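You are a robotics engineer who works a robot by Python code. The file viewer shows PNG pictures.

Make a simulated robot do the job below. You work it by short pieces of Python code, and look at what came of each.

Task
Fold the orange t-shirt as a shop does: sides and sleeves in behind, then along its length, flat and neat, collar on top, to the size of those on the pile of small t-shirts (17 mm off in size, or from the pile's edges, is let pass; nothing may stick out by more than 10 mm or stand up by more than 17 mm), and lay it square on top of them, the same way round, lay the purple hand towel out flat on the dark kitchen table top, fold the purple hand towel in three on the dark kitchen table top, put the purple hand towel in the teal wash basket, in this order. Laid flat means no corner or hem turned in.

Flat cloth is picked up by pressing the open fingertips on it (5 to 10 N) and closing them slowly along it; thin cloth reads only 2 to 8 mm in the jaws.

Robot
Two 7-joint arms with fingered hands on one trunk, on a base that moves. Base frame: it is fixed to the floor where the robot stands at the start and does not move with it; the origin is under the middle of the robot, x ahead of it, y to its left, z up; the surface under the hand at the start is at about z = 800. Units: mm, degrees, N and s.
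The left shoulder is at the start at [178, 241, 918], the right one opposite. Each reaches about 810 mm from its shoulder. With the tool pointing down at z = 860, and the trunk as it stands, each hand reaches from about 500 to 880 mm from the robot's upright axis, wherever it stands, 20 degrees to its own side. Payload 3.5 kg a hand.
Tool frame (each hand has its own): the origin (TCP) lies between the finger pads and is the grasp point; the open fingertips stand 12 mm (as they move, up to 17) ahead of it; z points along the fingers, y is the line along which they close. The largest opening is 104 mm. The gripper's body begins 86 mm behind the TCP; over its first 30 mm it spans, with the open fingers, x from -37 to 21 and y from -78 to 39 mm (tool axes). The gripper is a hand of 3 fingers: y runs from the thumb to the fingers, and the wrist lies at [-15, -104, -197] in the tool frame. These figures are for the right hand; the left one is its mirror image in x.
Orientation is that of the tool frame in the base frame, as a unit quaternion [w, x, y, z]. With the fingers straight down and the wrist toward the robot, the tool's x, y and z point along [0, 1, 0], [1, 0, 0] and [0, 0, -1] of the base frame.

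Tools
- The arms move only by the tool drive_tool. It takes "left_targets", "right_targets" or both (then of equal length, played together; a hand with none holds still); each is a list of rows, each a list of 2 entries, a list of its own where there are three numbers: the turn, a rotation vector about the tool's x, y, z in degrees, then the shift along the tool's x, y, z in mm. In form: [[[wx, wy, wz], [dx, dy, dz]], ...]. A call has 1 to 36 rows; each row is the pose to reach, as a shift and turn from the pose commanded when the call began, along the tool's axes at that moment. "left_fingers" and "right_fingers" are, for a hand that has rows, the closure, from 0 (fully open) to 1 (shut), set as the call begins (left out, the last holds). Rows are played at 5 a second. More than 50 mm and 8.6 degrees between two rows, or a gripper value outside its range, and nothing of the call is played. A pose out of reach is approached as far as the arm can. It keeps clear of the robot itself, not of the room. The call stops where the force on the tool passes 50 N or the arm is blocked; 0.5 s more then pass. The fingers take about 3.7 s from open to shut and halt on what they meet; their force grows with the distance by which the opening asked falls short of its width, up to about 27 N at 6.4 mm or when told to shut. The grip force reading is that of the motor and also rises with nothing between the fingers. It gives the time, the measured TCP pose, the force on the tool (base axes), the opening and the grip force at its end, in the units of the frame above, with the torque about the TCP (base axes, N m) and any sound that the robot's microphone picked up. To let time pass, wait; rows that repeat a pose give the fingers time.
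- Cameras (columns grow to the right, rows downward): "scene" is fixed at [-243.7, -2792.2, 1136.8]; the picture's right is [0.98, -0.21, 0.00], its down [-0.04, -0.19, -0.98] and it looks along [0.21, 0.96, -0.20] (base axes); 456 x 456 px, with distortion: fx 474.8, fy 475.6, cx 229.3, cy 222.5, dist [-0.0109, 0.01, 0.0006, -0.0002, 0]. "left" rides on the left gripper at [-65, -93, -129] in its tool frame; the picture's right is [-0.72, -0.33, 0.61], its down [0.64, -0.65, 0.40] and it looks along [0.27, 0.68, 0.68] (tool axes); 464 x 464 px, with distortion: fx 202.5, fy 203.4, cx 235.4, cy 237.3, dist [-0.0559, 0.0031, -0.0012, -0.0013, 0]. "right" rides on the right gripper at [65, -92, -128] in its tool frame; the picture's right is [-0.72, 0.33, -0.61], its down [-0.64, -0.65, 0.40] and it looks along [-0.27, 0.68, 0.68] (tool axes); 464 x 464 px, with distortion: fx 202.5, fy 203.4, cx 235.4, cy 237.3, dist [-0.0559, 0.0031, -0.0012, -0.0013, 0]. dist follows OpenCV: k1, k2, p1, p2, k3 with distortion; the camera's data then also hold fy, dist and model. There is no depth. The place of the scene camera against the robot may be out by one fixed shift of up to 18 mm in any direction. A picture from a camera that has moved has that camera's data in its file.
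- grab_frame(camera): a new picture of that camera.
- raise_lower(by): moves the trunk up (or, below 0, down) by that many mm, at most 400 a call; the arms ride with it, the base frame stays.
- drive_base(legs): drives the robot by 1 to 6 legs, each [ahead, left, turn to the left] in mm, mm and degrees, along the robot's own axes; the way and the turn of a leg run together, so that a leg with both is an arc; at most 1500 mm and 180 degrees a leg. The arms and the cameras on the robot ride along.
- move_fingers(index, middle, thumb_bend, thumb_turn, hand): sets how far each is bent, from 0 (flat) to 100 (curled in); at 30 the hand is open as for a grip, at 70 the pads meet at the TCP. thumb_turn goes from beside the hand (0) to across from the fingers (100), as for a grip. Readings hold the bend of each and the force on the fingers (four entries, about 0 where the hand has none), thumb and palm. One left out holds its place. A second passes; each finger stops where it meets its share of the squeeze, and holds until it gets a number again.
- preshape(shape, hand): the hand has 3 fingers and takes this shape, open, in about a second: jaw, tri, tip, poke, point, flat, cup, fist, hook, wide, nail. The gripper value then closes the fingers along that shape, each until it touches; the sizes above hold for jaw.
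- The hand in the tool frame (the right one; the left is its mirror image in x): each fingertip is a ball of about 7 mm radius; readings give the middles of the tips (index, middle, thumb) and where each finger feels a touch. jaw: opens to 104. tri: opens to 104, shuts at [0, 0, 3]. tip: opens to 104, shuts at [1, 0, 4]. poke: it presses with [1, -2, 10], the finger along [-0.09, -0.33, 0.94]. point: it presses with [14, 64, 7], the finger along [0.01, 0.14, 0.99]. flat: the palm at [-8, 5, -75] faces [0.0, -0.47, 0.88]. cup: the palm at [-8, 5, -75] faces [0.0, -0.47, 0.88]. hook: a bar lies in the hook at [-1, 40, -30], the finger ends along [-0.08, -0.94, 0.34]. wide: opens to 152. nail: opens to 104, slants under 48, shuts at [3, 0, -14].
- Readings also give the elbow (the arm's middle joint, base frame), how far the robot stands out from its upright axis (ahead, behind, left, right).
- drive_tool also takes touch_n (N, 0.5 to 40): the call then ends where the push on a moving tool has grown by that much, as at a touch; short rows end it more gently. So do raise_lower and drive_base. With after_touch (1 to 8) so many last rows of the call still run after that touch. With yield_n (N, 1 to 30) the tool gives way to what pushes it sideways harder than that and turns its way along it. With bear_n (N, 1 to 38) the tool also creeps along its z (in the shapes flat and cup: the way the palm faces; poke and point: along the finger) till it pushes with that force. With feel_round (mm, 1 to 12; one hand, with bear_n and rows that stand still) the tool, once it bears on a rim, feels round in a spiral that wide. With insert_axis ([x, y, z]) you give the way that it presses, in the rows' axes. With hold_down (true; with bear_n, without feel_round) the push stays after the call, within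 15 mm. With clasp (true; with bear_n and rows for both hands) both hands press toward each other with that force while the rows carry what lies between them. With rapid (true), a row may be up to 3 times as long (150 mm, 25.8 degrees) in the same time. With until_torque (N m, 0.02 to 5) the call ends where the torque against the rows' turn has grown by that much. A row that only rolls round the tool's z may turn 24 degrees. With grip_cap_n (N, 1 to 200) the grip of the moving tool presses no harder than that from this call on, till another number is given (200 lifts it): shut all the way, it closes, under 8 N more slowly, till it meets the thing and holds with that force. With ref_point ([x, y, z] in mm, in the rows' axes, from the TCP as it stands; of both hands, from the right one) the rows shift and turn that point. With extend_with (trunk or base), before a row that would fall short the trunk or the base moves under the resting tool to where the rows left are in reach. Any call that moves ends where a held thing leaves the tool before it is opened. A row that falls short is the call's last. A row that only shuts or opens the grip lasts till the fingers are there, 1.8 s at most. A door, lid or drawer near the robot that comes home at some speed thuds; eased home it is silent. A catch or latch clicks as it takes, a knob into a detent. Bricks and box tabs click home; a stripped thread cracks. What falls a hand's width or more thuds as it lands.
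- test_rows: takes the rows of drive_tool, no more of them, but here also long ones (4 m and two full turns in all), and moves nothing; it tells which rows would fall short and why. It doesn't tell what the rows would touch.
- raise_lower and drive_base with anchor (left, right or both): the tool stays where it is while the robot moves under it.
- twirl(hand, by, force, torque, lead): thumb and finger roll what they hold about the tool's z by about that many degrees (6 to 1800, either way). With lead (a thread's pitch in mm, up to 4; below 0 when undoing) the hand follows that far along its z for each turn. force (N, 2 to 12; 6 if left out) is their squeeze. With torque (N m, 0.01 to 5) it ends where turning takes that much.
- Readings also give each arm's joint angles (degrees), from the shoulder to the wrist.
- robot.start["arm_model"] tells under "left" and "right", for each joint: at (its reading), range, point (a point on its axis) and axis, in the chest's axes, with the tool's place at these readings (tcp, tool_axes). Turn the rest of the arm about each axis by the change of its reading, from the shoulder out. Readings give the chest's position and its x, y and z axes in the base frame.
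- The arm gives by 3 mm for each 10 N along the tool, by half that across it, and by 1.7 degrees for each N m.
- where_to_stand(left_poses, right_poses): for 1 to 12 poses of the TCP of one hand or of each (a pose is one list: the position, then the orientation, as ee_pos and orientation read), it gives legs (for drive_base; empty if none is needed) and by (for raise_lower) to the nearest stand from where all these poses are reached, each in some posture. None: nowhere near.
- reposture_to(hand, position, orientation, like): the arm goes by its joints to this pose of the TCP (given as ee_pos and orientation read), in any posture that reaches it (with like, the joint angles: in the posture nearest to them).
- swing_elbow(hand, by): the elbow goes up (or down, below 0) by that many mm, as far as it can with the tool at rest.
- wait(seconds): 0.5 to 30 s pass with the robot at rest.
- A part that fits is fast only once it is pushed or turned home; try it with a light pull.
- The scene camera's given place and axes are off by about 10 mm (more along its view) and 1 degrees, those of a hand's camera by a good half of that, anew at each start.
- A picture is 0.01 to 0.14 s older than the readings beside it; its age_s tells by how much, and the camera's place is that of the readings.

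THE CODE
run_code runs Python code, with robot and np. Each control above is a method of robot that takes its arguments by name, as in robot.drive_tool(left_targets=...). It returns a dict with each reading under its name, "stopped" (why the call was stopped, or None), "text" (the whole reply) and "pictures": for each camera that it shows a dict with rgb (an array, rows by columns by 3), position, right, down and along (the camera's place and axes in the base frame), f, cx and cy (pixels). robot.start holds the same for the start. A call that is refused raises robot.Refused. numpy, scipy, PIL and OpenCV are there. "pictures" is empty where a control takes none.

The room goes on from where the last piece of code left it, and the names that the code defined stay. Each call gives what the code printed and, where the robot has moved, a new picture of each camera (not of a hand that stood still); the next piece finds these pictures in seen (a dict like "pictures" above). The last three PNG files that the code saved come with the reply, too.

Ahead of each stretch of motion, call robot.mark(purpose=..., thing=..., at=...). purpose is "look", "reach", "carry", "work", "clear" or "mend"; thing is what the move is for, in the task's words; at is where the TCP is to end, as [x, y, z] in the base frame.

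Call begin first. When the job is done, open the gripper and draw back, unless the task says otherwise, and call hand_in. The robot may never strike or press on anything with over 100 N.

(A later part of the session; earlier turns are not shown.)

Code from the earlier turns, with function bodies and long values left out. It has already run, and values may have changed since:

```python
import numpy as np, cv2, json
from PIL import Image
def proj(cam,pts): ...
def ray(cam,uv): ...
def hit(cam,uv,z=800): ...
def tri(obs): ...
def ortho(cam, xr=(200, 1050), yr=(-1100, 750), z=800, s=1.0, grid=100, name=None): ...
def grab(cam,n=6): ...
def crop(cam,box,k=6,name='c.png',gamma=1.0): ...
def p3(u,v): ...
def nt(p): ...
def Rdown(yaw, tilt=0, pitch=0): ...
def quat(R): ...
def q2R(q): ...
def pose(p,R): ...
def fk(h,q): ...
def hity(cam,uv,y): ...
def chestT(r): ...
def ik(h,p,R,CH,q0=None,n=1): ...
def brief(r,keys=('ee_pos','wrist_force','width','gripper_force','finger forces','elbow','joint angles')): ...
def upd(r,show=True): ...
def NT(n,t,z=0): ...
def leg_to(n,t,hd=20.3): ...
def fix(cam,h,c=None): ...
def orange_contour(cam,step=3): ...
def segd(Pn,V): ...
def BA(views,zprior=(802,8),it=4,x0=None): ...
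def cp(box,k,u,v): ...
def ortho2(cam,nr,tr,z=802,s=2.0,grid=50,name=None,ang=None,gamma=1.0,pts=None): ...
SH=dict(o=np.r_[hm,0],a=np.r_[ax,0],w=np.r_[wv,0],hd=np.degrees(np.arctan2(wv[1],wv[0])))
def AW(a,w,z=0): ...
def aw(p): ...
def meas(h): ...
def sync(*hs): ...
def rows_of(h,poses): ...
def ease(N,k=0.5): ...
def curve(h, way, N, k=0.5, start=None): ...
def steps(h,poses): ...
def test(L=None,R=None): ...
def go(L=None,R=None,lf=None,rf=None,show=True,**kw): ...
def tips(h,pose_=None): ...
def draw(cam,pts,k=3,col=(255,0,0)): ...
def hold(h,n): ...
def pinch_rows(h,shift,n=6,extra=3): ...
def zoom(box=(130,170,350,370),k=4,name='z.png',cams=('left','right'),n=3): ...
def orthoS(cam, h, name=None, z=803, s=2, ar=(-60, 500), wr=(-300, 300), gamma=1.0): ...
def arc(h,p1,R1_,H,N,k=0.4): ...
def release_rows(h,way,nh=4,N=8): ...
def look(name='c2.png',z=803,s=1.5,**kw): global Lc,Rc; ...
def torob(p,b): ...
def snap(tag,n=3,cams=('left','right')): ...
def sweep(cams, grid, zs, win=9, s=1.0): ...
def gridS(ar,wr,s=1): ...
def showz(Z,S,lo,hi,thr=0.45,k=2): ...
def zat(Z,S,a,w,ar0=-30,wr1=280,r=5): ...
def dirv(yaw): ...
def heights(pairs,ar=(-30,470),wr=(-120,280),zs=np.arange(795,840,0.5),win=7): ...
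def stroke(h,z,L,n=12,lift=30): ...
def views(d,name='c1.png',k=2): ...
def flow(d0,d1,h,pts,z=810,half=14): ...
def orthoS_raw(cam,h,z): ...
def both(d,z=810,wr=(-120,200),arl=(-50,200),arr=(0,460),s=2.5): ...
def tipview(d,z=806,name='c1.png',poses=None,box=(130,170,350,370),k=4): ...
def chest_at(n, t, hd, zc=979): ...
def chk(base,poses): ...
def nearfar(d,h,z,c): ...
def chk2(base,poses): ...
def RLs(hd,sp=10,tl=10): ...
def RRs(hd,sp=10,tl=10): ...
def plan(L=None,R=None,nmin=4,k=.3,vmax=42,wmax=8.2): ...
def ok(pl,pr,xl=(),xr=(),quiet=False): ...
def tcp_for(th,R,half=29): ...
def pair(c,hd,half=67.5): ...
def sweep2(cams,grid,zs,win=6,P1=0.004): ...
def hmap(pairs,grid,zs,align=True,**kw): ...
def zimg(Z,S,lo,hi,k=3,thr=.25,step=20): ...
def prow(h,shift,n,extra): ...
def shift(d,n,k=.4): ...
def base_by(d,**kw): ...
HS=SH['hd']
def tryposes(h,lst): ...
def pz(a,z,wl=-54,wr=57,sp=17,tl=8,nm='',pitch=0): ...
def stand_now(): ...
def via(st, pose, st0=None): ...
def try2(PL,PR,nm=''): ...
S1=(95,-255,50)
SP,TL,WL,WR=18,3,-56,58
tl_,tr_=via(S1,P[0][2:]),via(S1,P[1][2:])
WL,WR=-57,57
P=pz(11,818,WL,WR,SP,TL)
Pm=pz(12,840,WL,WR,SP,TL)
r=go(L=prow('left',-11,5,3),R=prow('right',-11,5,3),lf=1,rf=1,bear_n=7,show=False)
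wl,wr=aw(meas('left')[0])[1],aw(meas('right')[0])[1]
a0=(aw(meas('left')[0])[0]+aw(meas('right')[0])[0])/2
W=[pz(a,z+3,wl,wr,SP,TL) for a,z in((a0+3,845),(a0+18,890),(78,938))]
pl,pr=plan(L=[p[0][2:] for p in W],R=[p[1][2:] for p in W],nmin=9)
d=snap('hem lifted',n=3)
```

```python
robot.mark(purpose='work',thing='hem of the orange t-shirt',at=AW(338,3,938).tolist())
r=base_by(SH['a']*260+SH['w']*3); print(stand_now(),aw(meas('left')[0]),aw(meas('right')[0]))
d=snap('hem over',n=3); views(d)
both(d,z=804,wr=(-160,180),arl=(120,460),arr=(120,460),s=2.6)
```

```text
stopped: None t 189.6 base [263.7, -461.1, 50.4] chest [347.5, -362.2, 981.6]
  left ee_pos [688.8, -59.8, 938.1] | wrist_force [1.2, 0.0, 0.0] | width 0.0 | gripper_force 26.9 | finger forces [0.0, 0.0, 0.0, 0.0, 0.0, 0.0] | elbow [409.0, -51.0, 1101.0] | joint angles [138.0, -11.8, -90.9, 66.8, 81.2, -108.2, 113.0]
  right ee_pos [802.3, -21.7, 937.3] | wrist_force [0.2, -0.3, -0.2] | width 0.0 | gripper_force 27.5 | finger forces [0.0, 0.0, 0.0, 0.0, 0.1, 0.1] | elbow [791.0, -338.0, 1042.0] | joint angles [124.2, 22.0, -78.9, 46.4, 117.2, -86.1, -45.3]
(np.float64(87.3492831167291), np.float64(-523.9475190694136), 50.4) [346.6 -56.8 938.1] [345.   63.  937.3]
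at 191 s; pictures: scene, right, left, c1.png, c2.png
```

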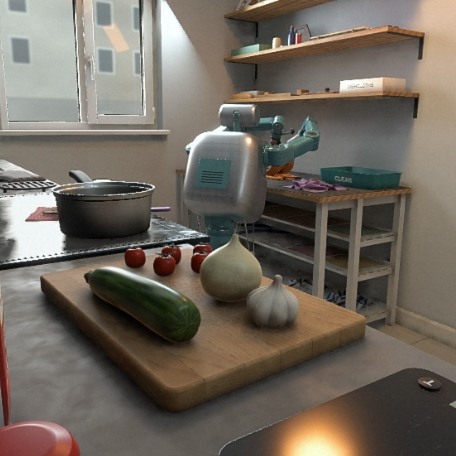

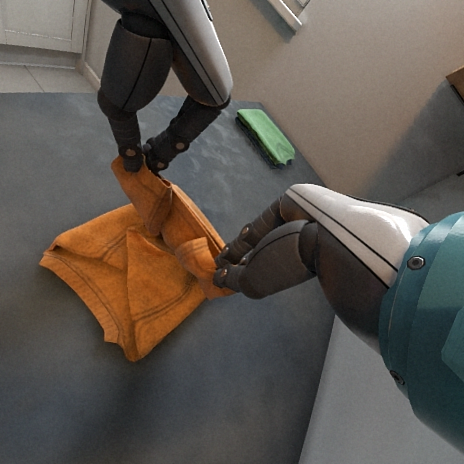

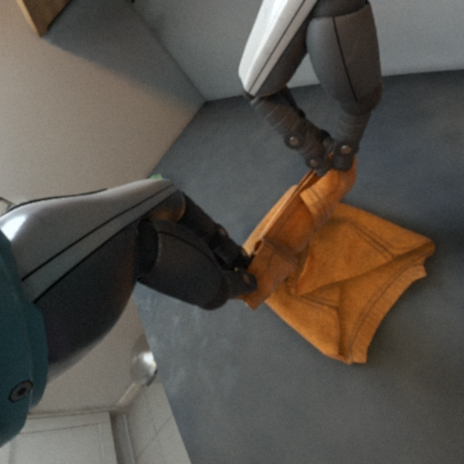

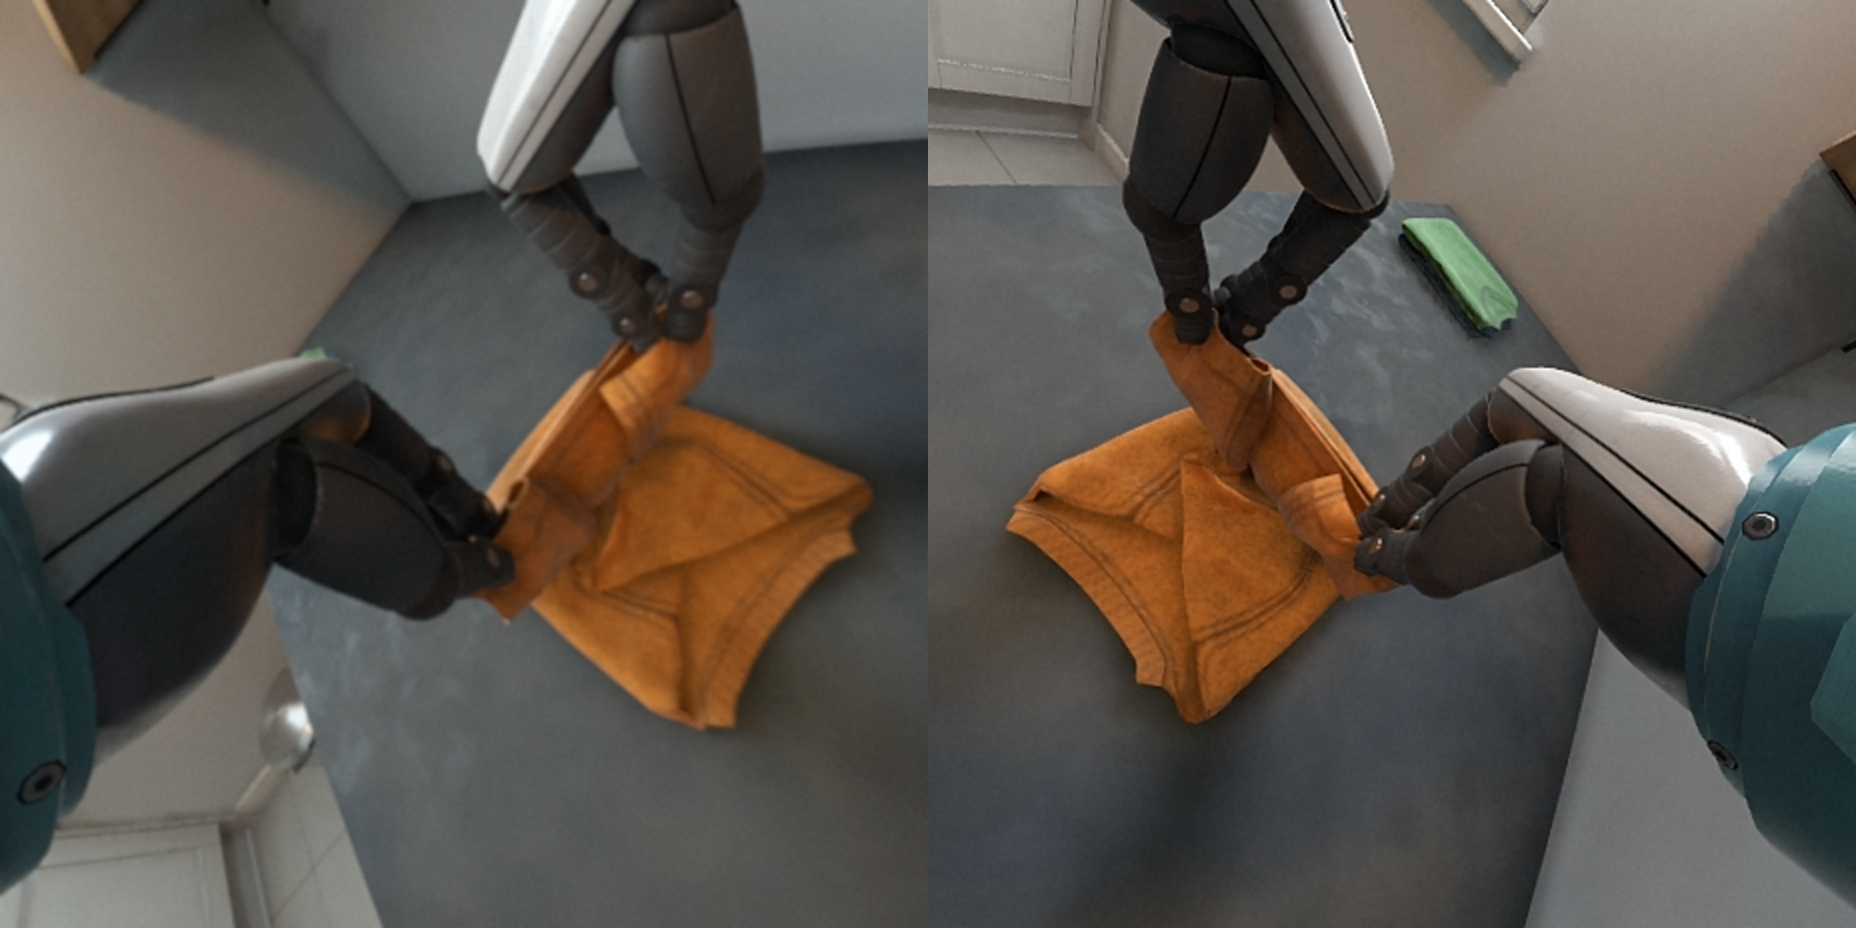

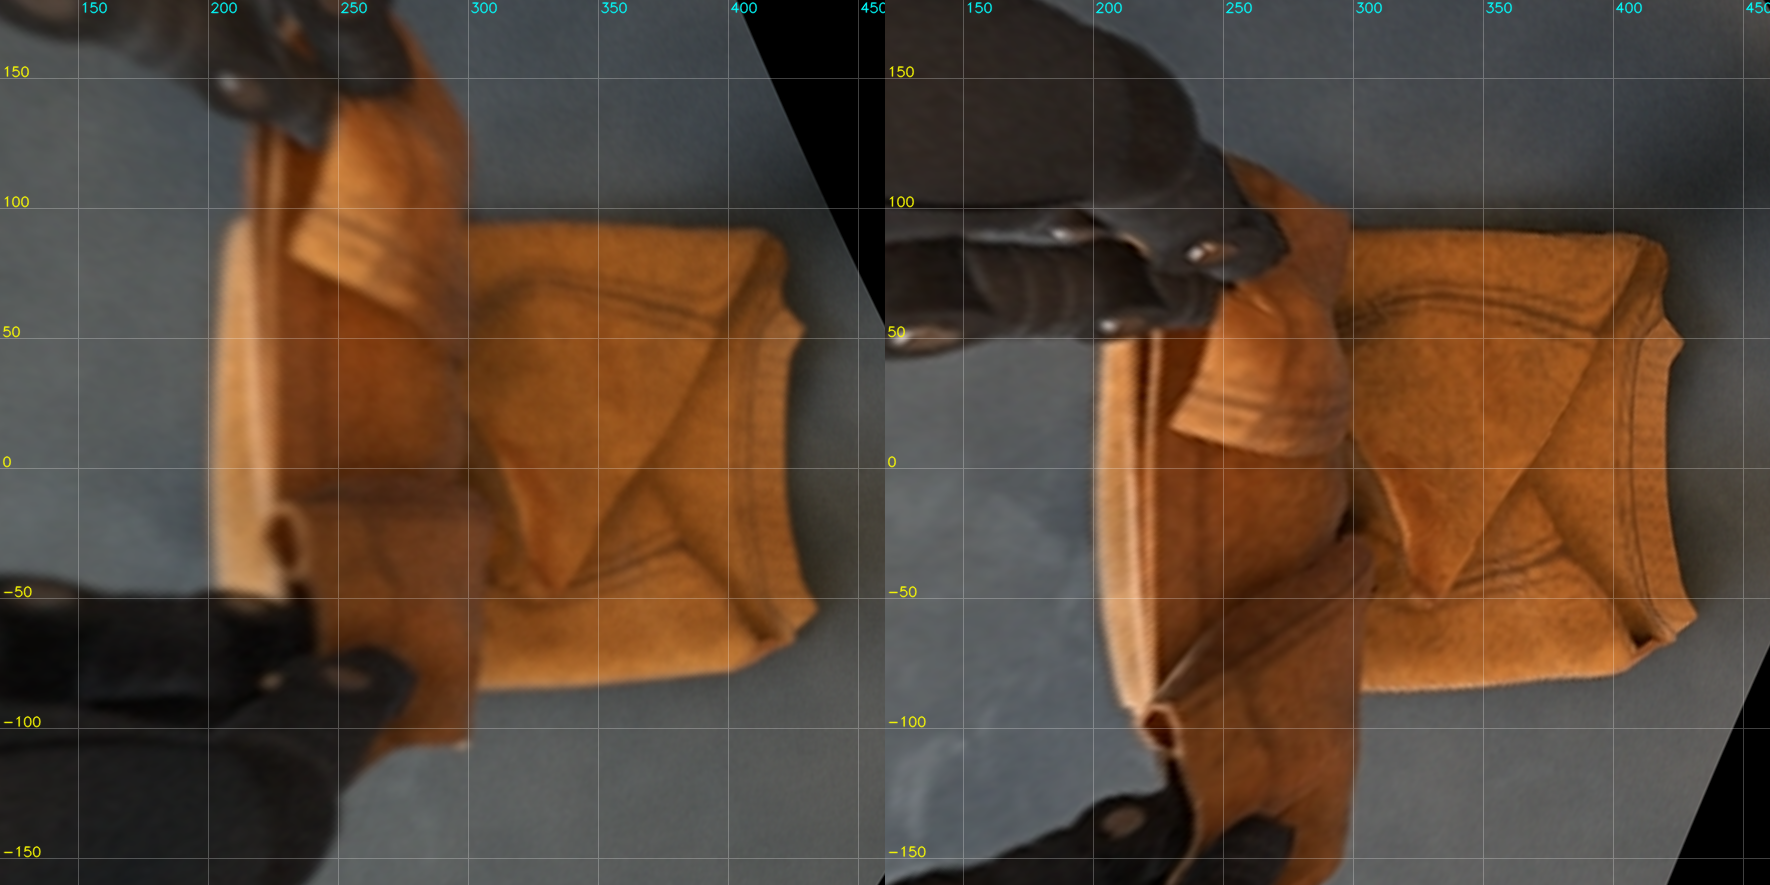

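```python
wl,wr=-56,64
W=[pz(a,z,wl,wr,SP,TL) for a,z in((372,897),(386,858),(389,836))]
robot.mark(purpose='work',thing='hem of the orange t-shirt',at=AW(389,4,836).tolist())
pl,pr=plan(L=[p[0][2:] for p in W],R=[p[1][2:] for p in W],nmin=8)
X=pz(432,833,wl,wr,SP,TL)
if ok(pl,pr,xl=[X[0][2:]],xr=[X[1][2:]]) or ok(pl,pr):
    go(L=pl,R=pr)
d=snap('hem laid',n=3); views(d)
both(d,z=812,wr=(-160,180),arl=(120,460),arr=(120,460),s=2.6)
```

```text
left hand would fall short: row 9 (row 9: joint 2 at its end (1 is at the shoulder); short by 6.0 mm and 0.0 degrees; no clear posture reaches the last pose from here; it does with the base -71.0 mm ahead and -71.0 to the left; it does with the tool turned by [-15.0, 0.0, -1.0] degrees about the base axes; with extend_with the robot looks for a place from which the rows are in reach)
every row is in reach
stopped: None t 193.5 base [264.2, -460.9, 50.4] chest [347.5, -361.0, 981.2]
  left ee_pos [702.4, -98.9, 836.4] | wrist_force [0.4, 0.8, 0.4] | width 0.0 | gripper_force 27.3 | finger forces [0.0, 0.1, 0.1, 0.1, 0.0, 0.0] | elbow [436.0, -61.0, 1051.0] | joint angles [128.6, -17.4, -96.9, 70.8, 77.6, -103.6, 124.6]
  right ee_pos [816.5, -62.3, 836.3] | wrist_force [0.4, 0.2, 0.2] | width 0.0 | gripper_force 27.0 | finger forces [0.1, 0.0, 0.0, 0.0, 0.1, 0.0] | elbow [830.0, -399.0, 985.0] | joint angles [113.1, 36.2, -80.2, 67.5, 114.9, -75.3, -44.7]
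at 195 s; pictures: scene, right, left, c1.png, c2.png
```

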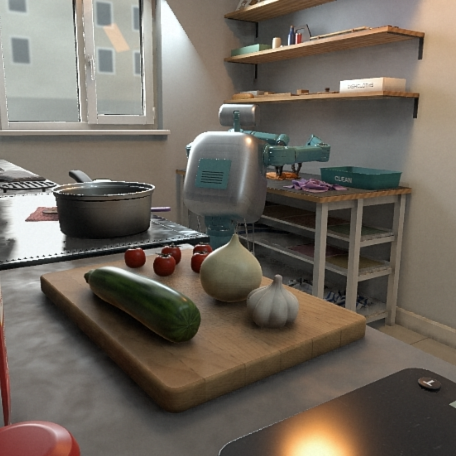

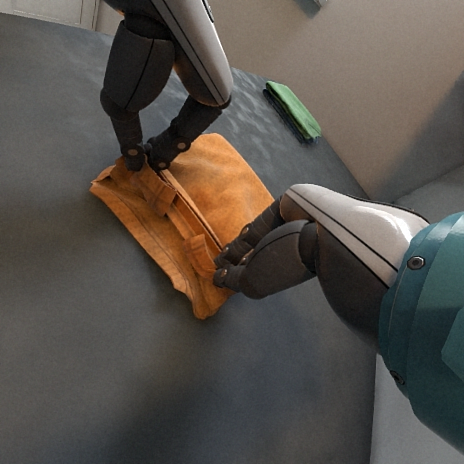

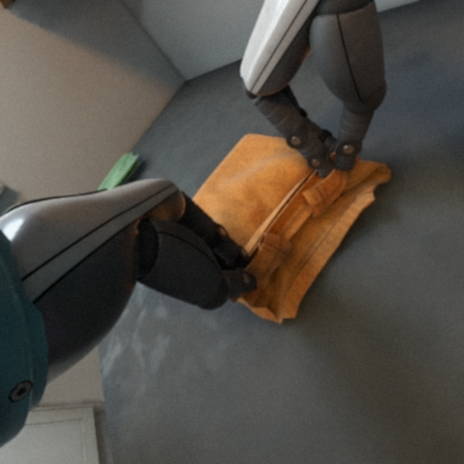

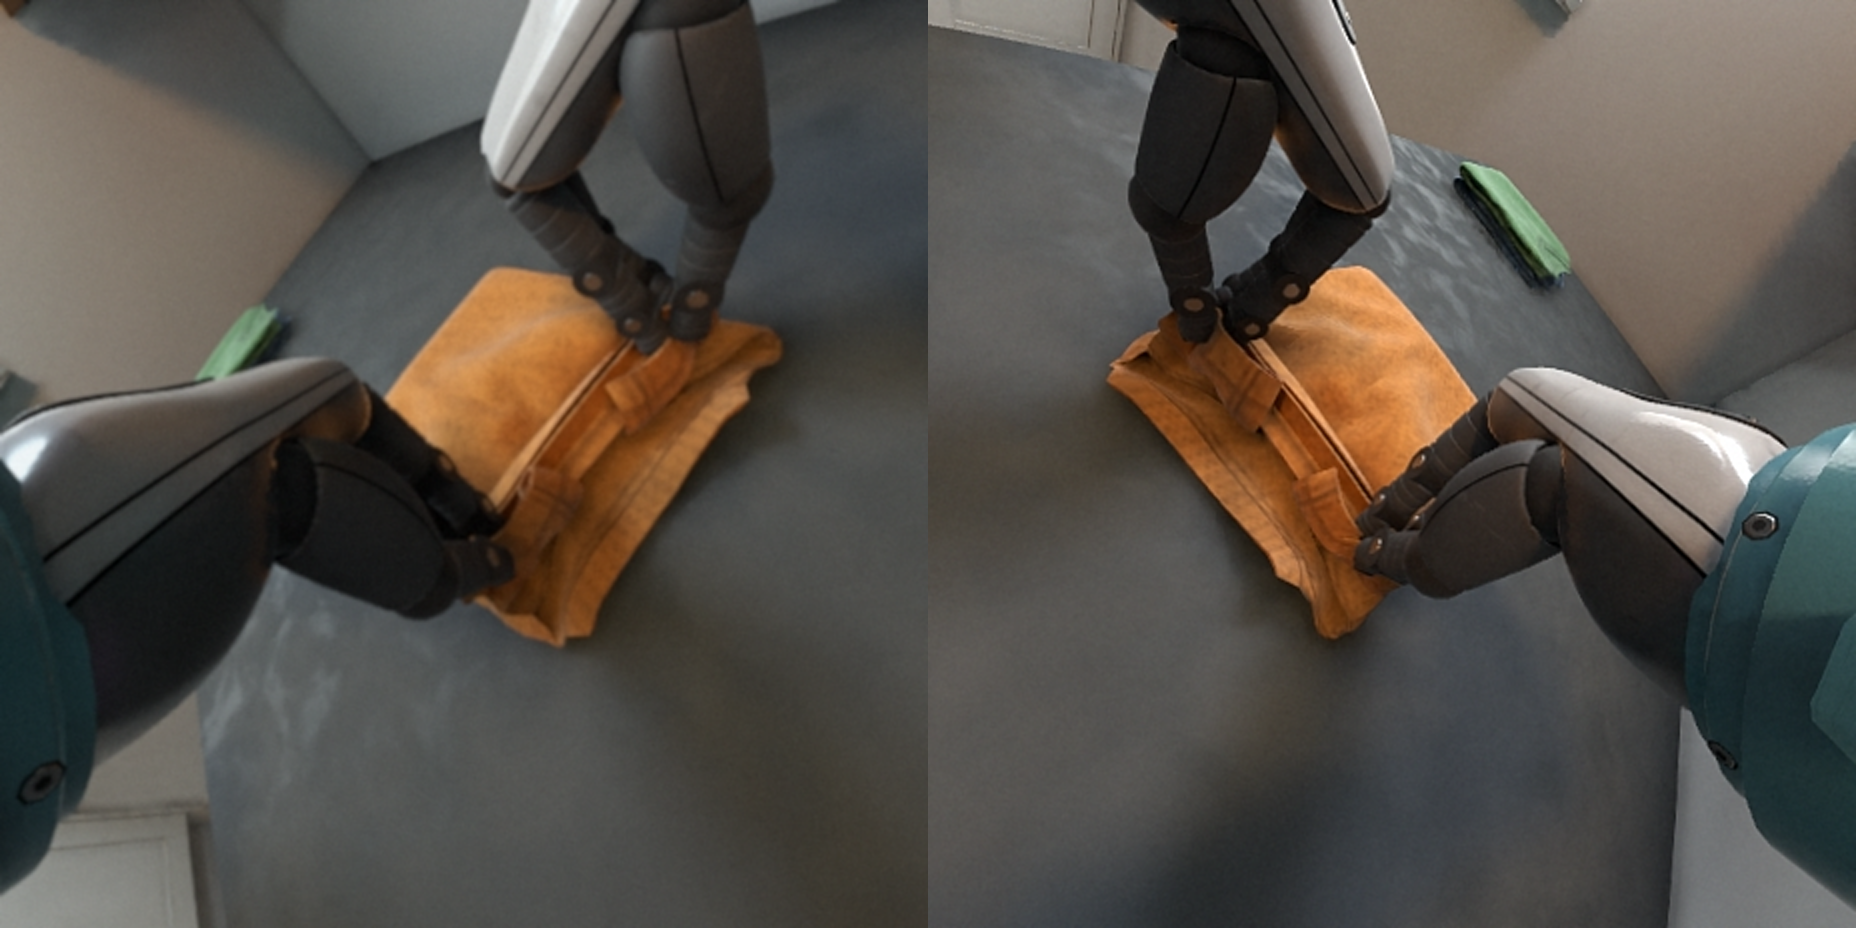

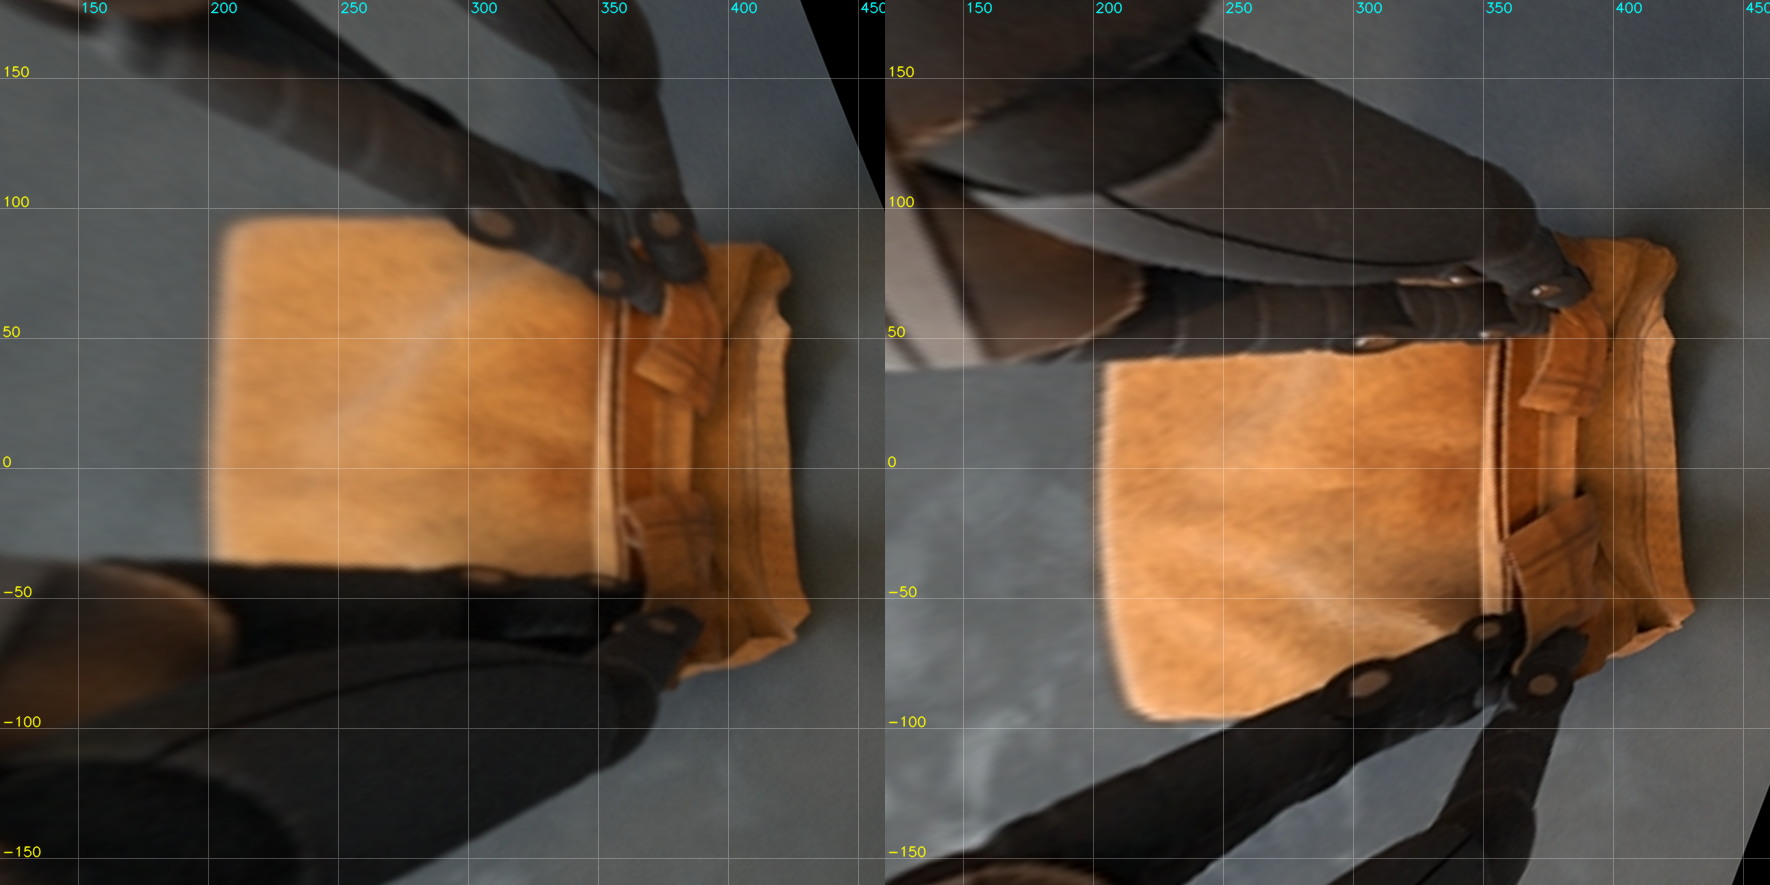

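```python
G=gridS((170,450),(-120,130))
Z,S=hmap([(d,'left'),(d,'right')],G,np.arange(796,860,1.0))
im=zimg(Z,S,796,850,k=4,step=12)
Image.fromarray(im).save('c1.png')
print([aw(fix(d[h],h)['position']) for h in('left','right')])
sc=grab('scene',8); crop(sc,(240,130,330,195),k=12,name='c3.png')
```

```text
shift 1; [array([487. , -33. , 967.1]), array([498. ,  44.4, 972.9])]
at 199 s; pictures: c1.png, c3.png
```

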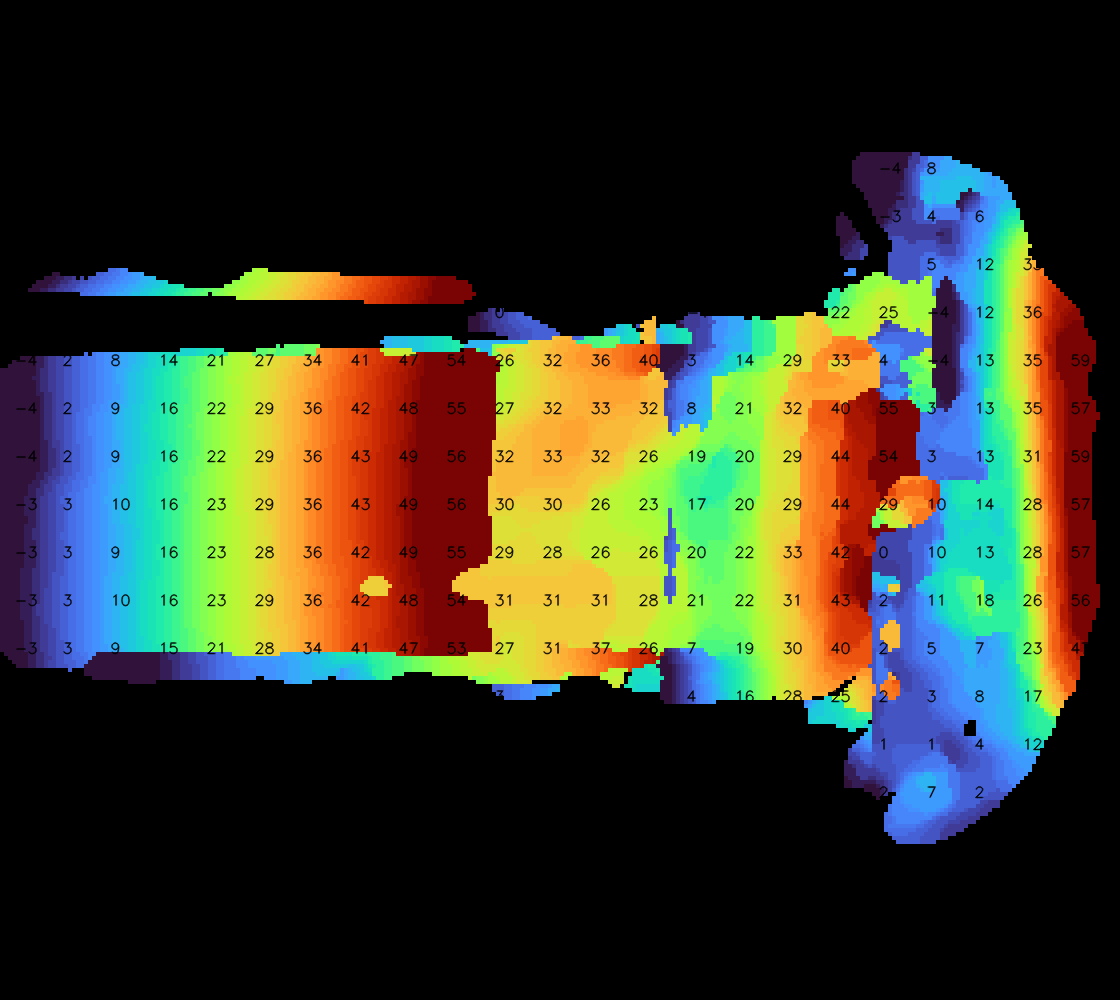

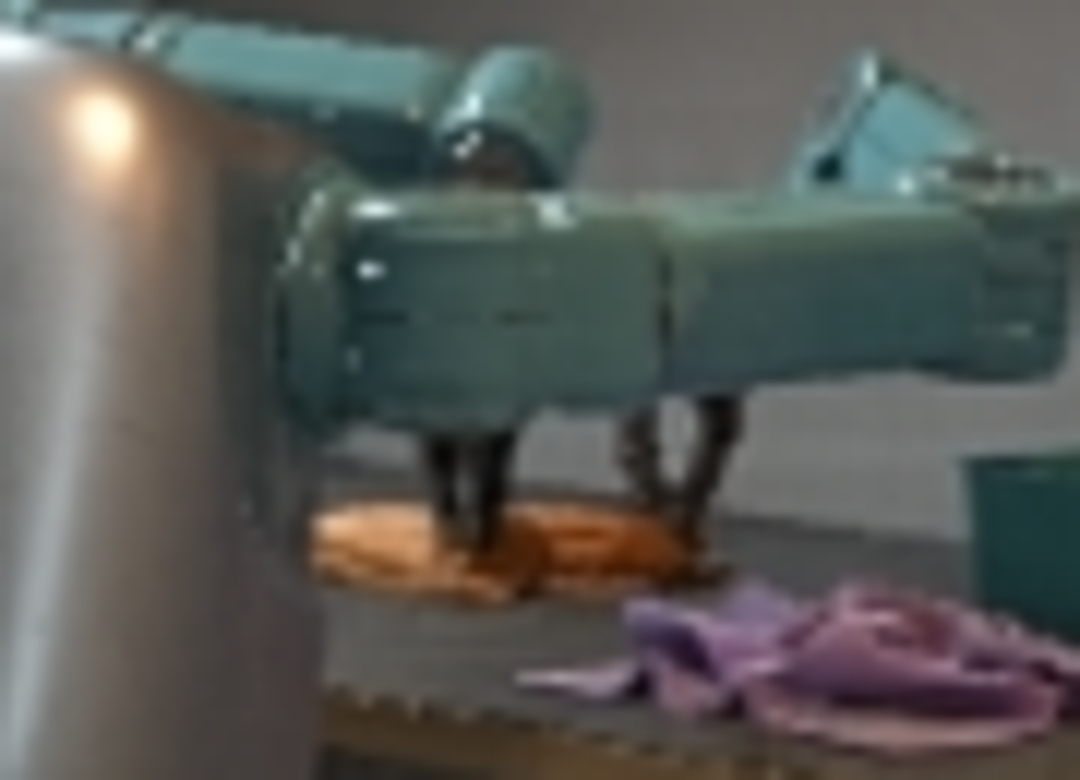

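```python
W=[pz(a,z,wl,wr,SP,TL) for a,z in((383,836),(383,835),(386,834),(392,833),(400,832),(409,831),(417,831),(423,833),(424,845),(419,865),(412,880))]
pl=[p[0][2:] for p in W]; pr=[p[1][2:] for p in W]
robot.mark(purpose='clear',thing='hem of the orange t-shirt',at=AW(412,4,880).tolist())
if ok(pl,pr,quiet=True): go(L=pl,R=pr,lf=0.76,rf=0.76)
d=snap('len folded',n=3); views(d)
both(d,z=815,wr=(-130,130),arl=(170,460),arr=(170,460),s=3.2)
```

```text
stopped: None t 202.0 base [264.2, -460.9, 50.4] chest [347.5, -361.3, 982.0]
  left ee_pos [709.6, -120.8, 880.0] | wrist_force [0.3, 0.1, -0.3] | width 26.0 | gripper_force 0.1 | finger forces [0.0, 0.0, 0.1, 0.0, 0.0, 0.1] | elbow [441.0, -86.0, 1068.0] | joint angles [132.2, -21.5, -92.1, 64.8, 78.5, -107.9, 121.3]
  right ee_pos [823.6, -84.4, 879.9] | wrist_force [0.4, 0.4, -0.7] | width 25.2 | gripper_force 0.0 | finger forces [0.0, 0.0, 0.0, 0.0, 0.0, 0.0] | elbow [834.0, -415.0, 1004.0] | joint angles [117.3, 39.0, -79.1, 68.9, 116.7, -80.1, -43.1]
at 202 s; pictures: scene, right, left, c1.png, c2.png
```

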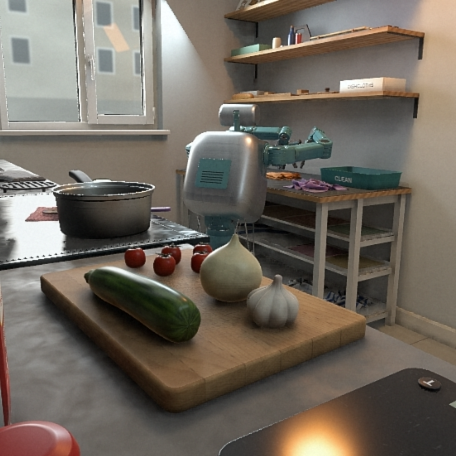

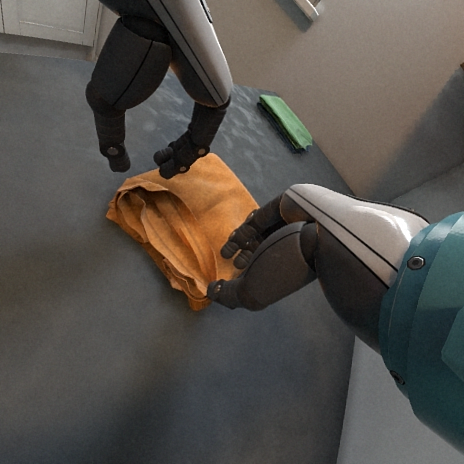

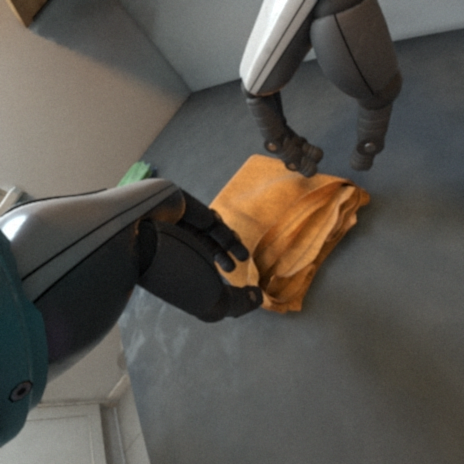

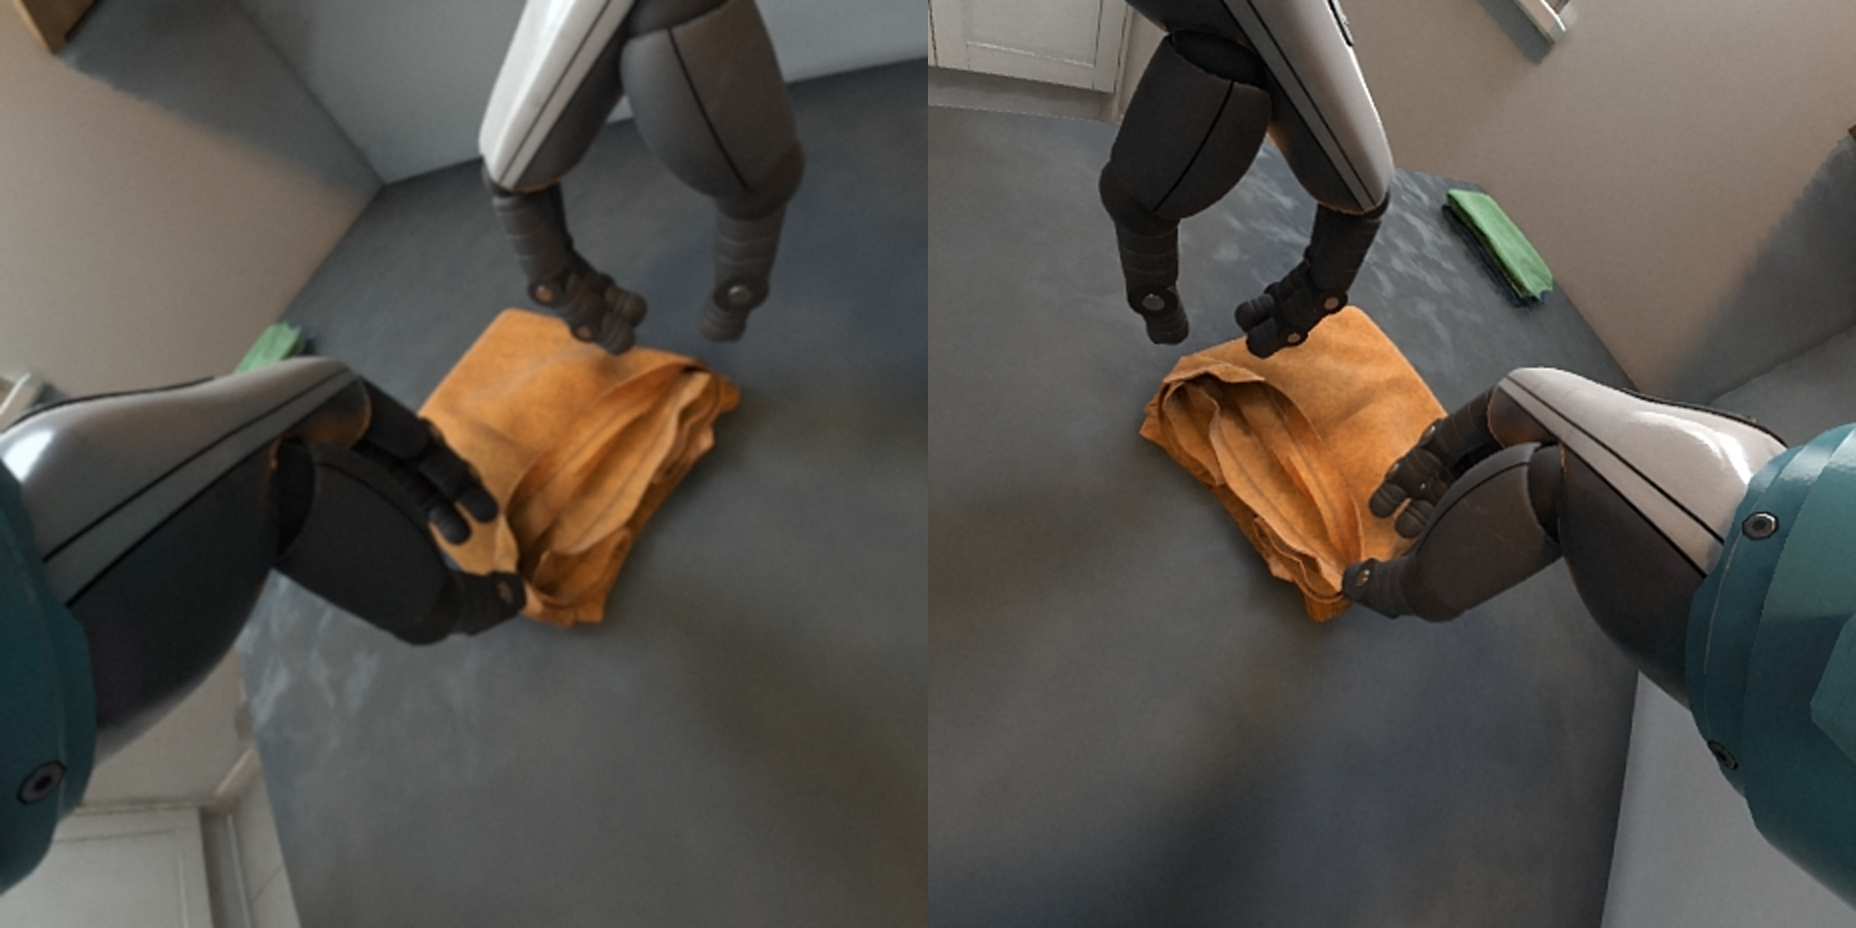

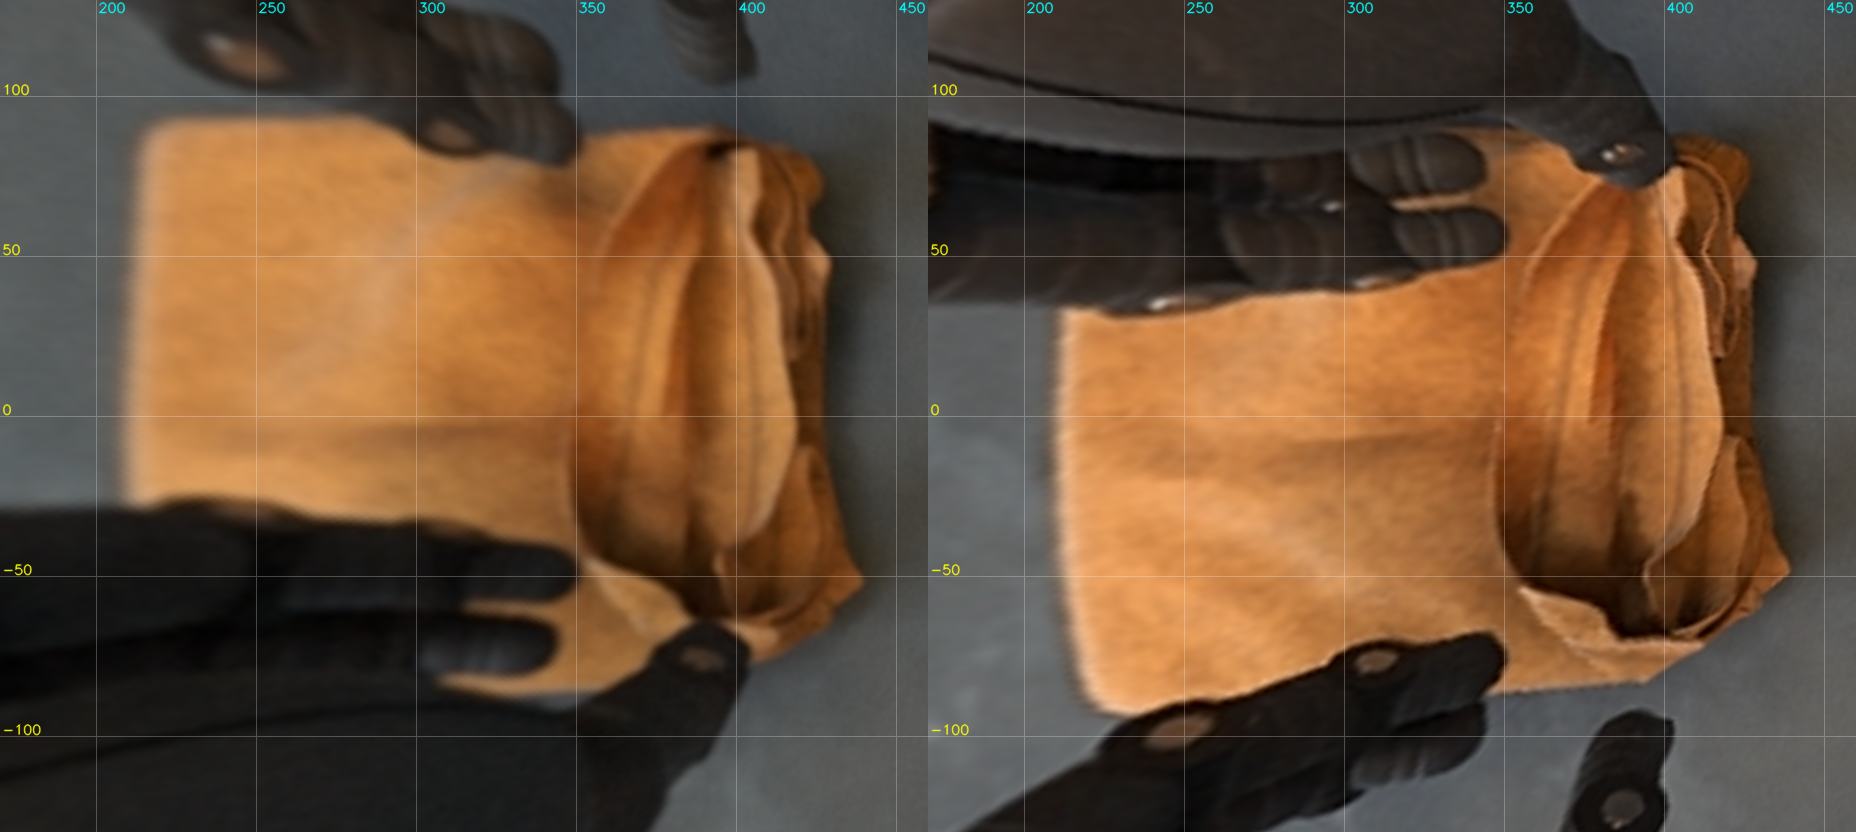

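```python
G=gridS((300,450),(-100,110))
Z,S=hmap([(d,'left'),(d,'right')],G,np.arange(796,870,1.0))
Image.fromarray(zimg(Z,S,796,860,k=5,step=10)).save('c1.png')
zoom((90,150,260,320),k=6,name='c2.png',cams=('right',),n=4)
tryposes('left',[('away',AW(395,-112,885),Rdown(HS+90-SP,tilt=-TL))])
```

```text
shift 0; away OK
at 202 s; pictures: scene, c1.png, c2.png
```

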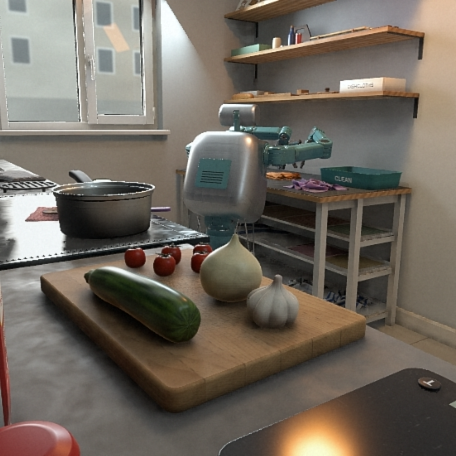

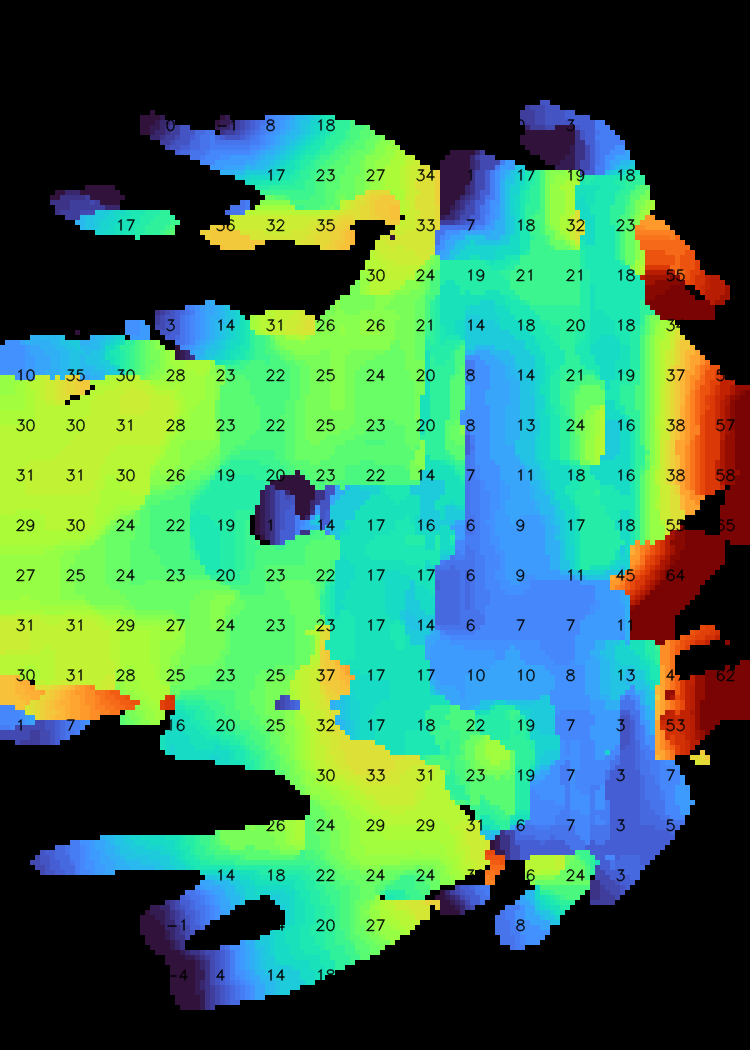

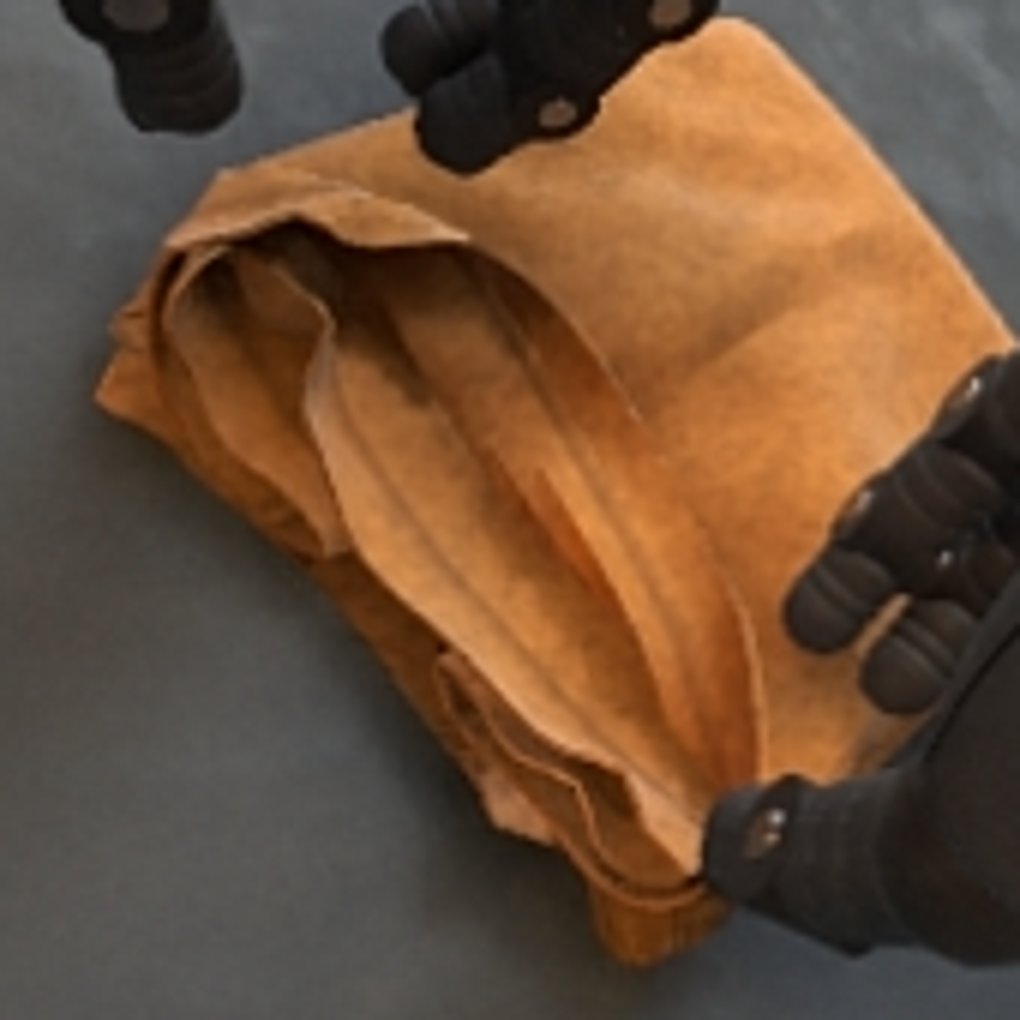

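```python
robot.mark(purpose='work',thing='hem of the orange t-shirt',at=AW(452,-4,834).tolist())
Rr=Rdown(HS+98,tilt=2); Rl=Rdown(HS+90-SP,tilt=-TL)
pl,pr=plan(L=[(AW(390,-122,888),Rl)],R=[(AW(380,10,872),Rdown(HS+102,tilt=2)),(AW(366,0,852),Rr),(AW(366,0,836),Rr)],nmin=8)
pl=curve('left',[(AW(390,-122,888),Rl)],5); pl=pl+[pl[-1]]*(len(pr)-5)
sw=[(AW(a,0,z),Rr) for a,z in((373,834),(382,832),(392,829),(402,827),(412,826),(422,826),(432,827),(442,829),(450,834),(454,848),(450,868))]
if ok(pl+[pl[-1]]*len(sw),pr+sw,quiet=True):
    go(L=pl+[pl[-1]]*len(sw),R=pr+sw,rf=0.55)
d=snap('hem swept',n=3); views(d)
both(d,z=815,wr=(-130,130),arl=(170,460),arr=(170,460),s=3.2)
```

```text
stopped: None t 206.4 base [264.2, -460.9, 50.4] chest [347.8, -360.8, 980.7]
  left ee_pos [640.0, -120.0, 887.7] | wrist_force [-0.9, 0.4, -0.3] | width 26.0 | gripper_force 0.0 | finger forces [0.1, 0.0, 0.0, 0.1, 0.0, 0.1] | elbow [404.0, -40.0, 1099.0] | joint angles [137.5, -9.8, -92.1, 88.9, 87.3, -109.1, 134.1]
  right ee_pos [774.4, -140.2, 868.4] | wrist_force [0.4, 0.2, -0.2] | width 44.8 | gripper_force 0.0 | finger forces [0.0, 0.1, 0.0, 0.0, 0.0, 0.0] | elbow [847.0, -496.0, 998.0] | joint angles [117.8, 54.8, -80.6, 101.0, 109.6, -68.7, -18.8]
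at 206 s; pictures: scene, right, left, c1.png, c2.png
```

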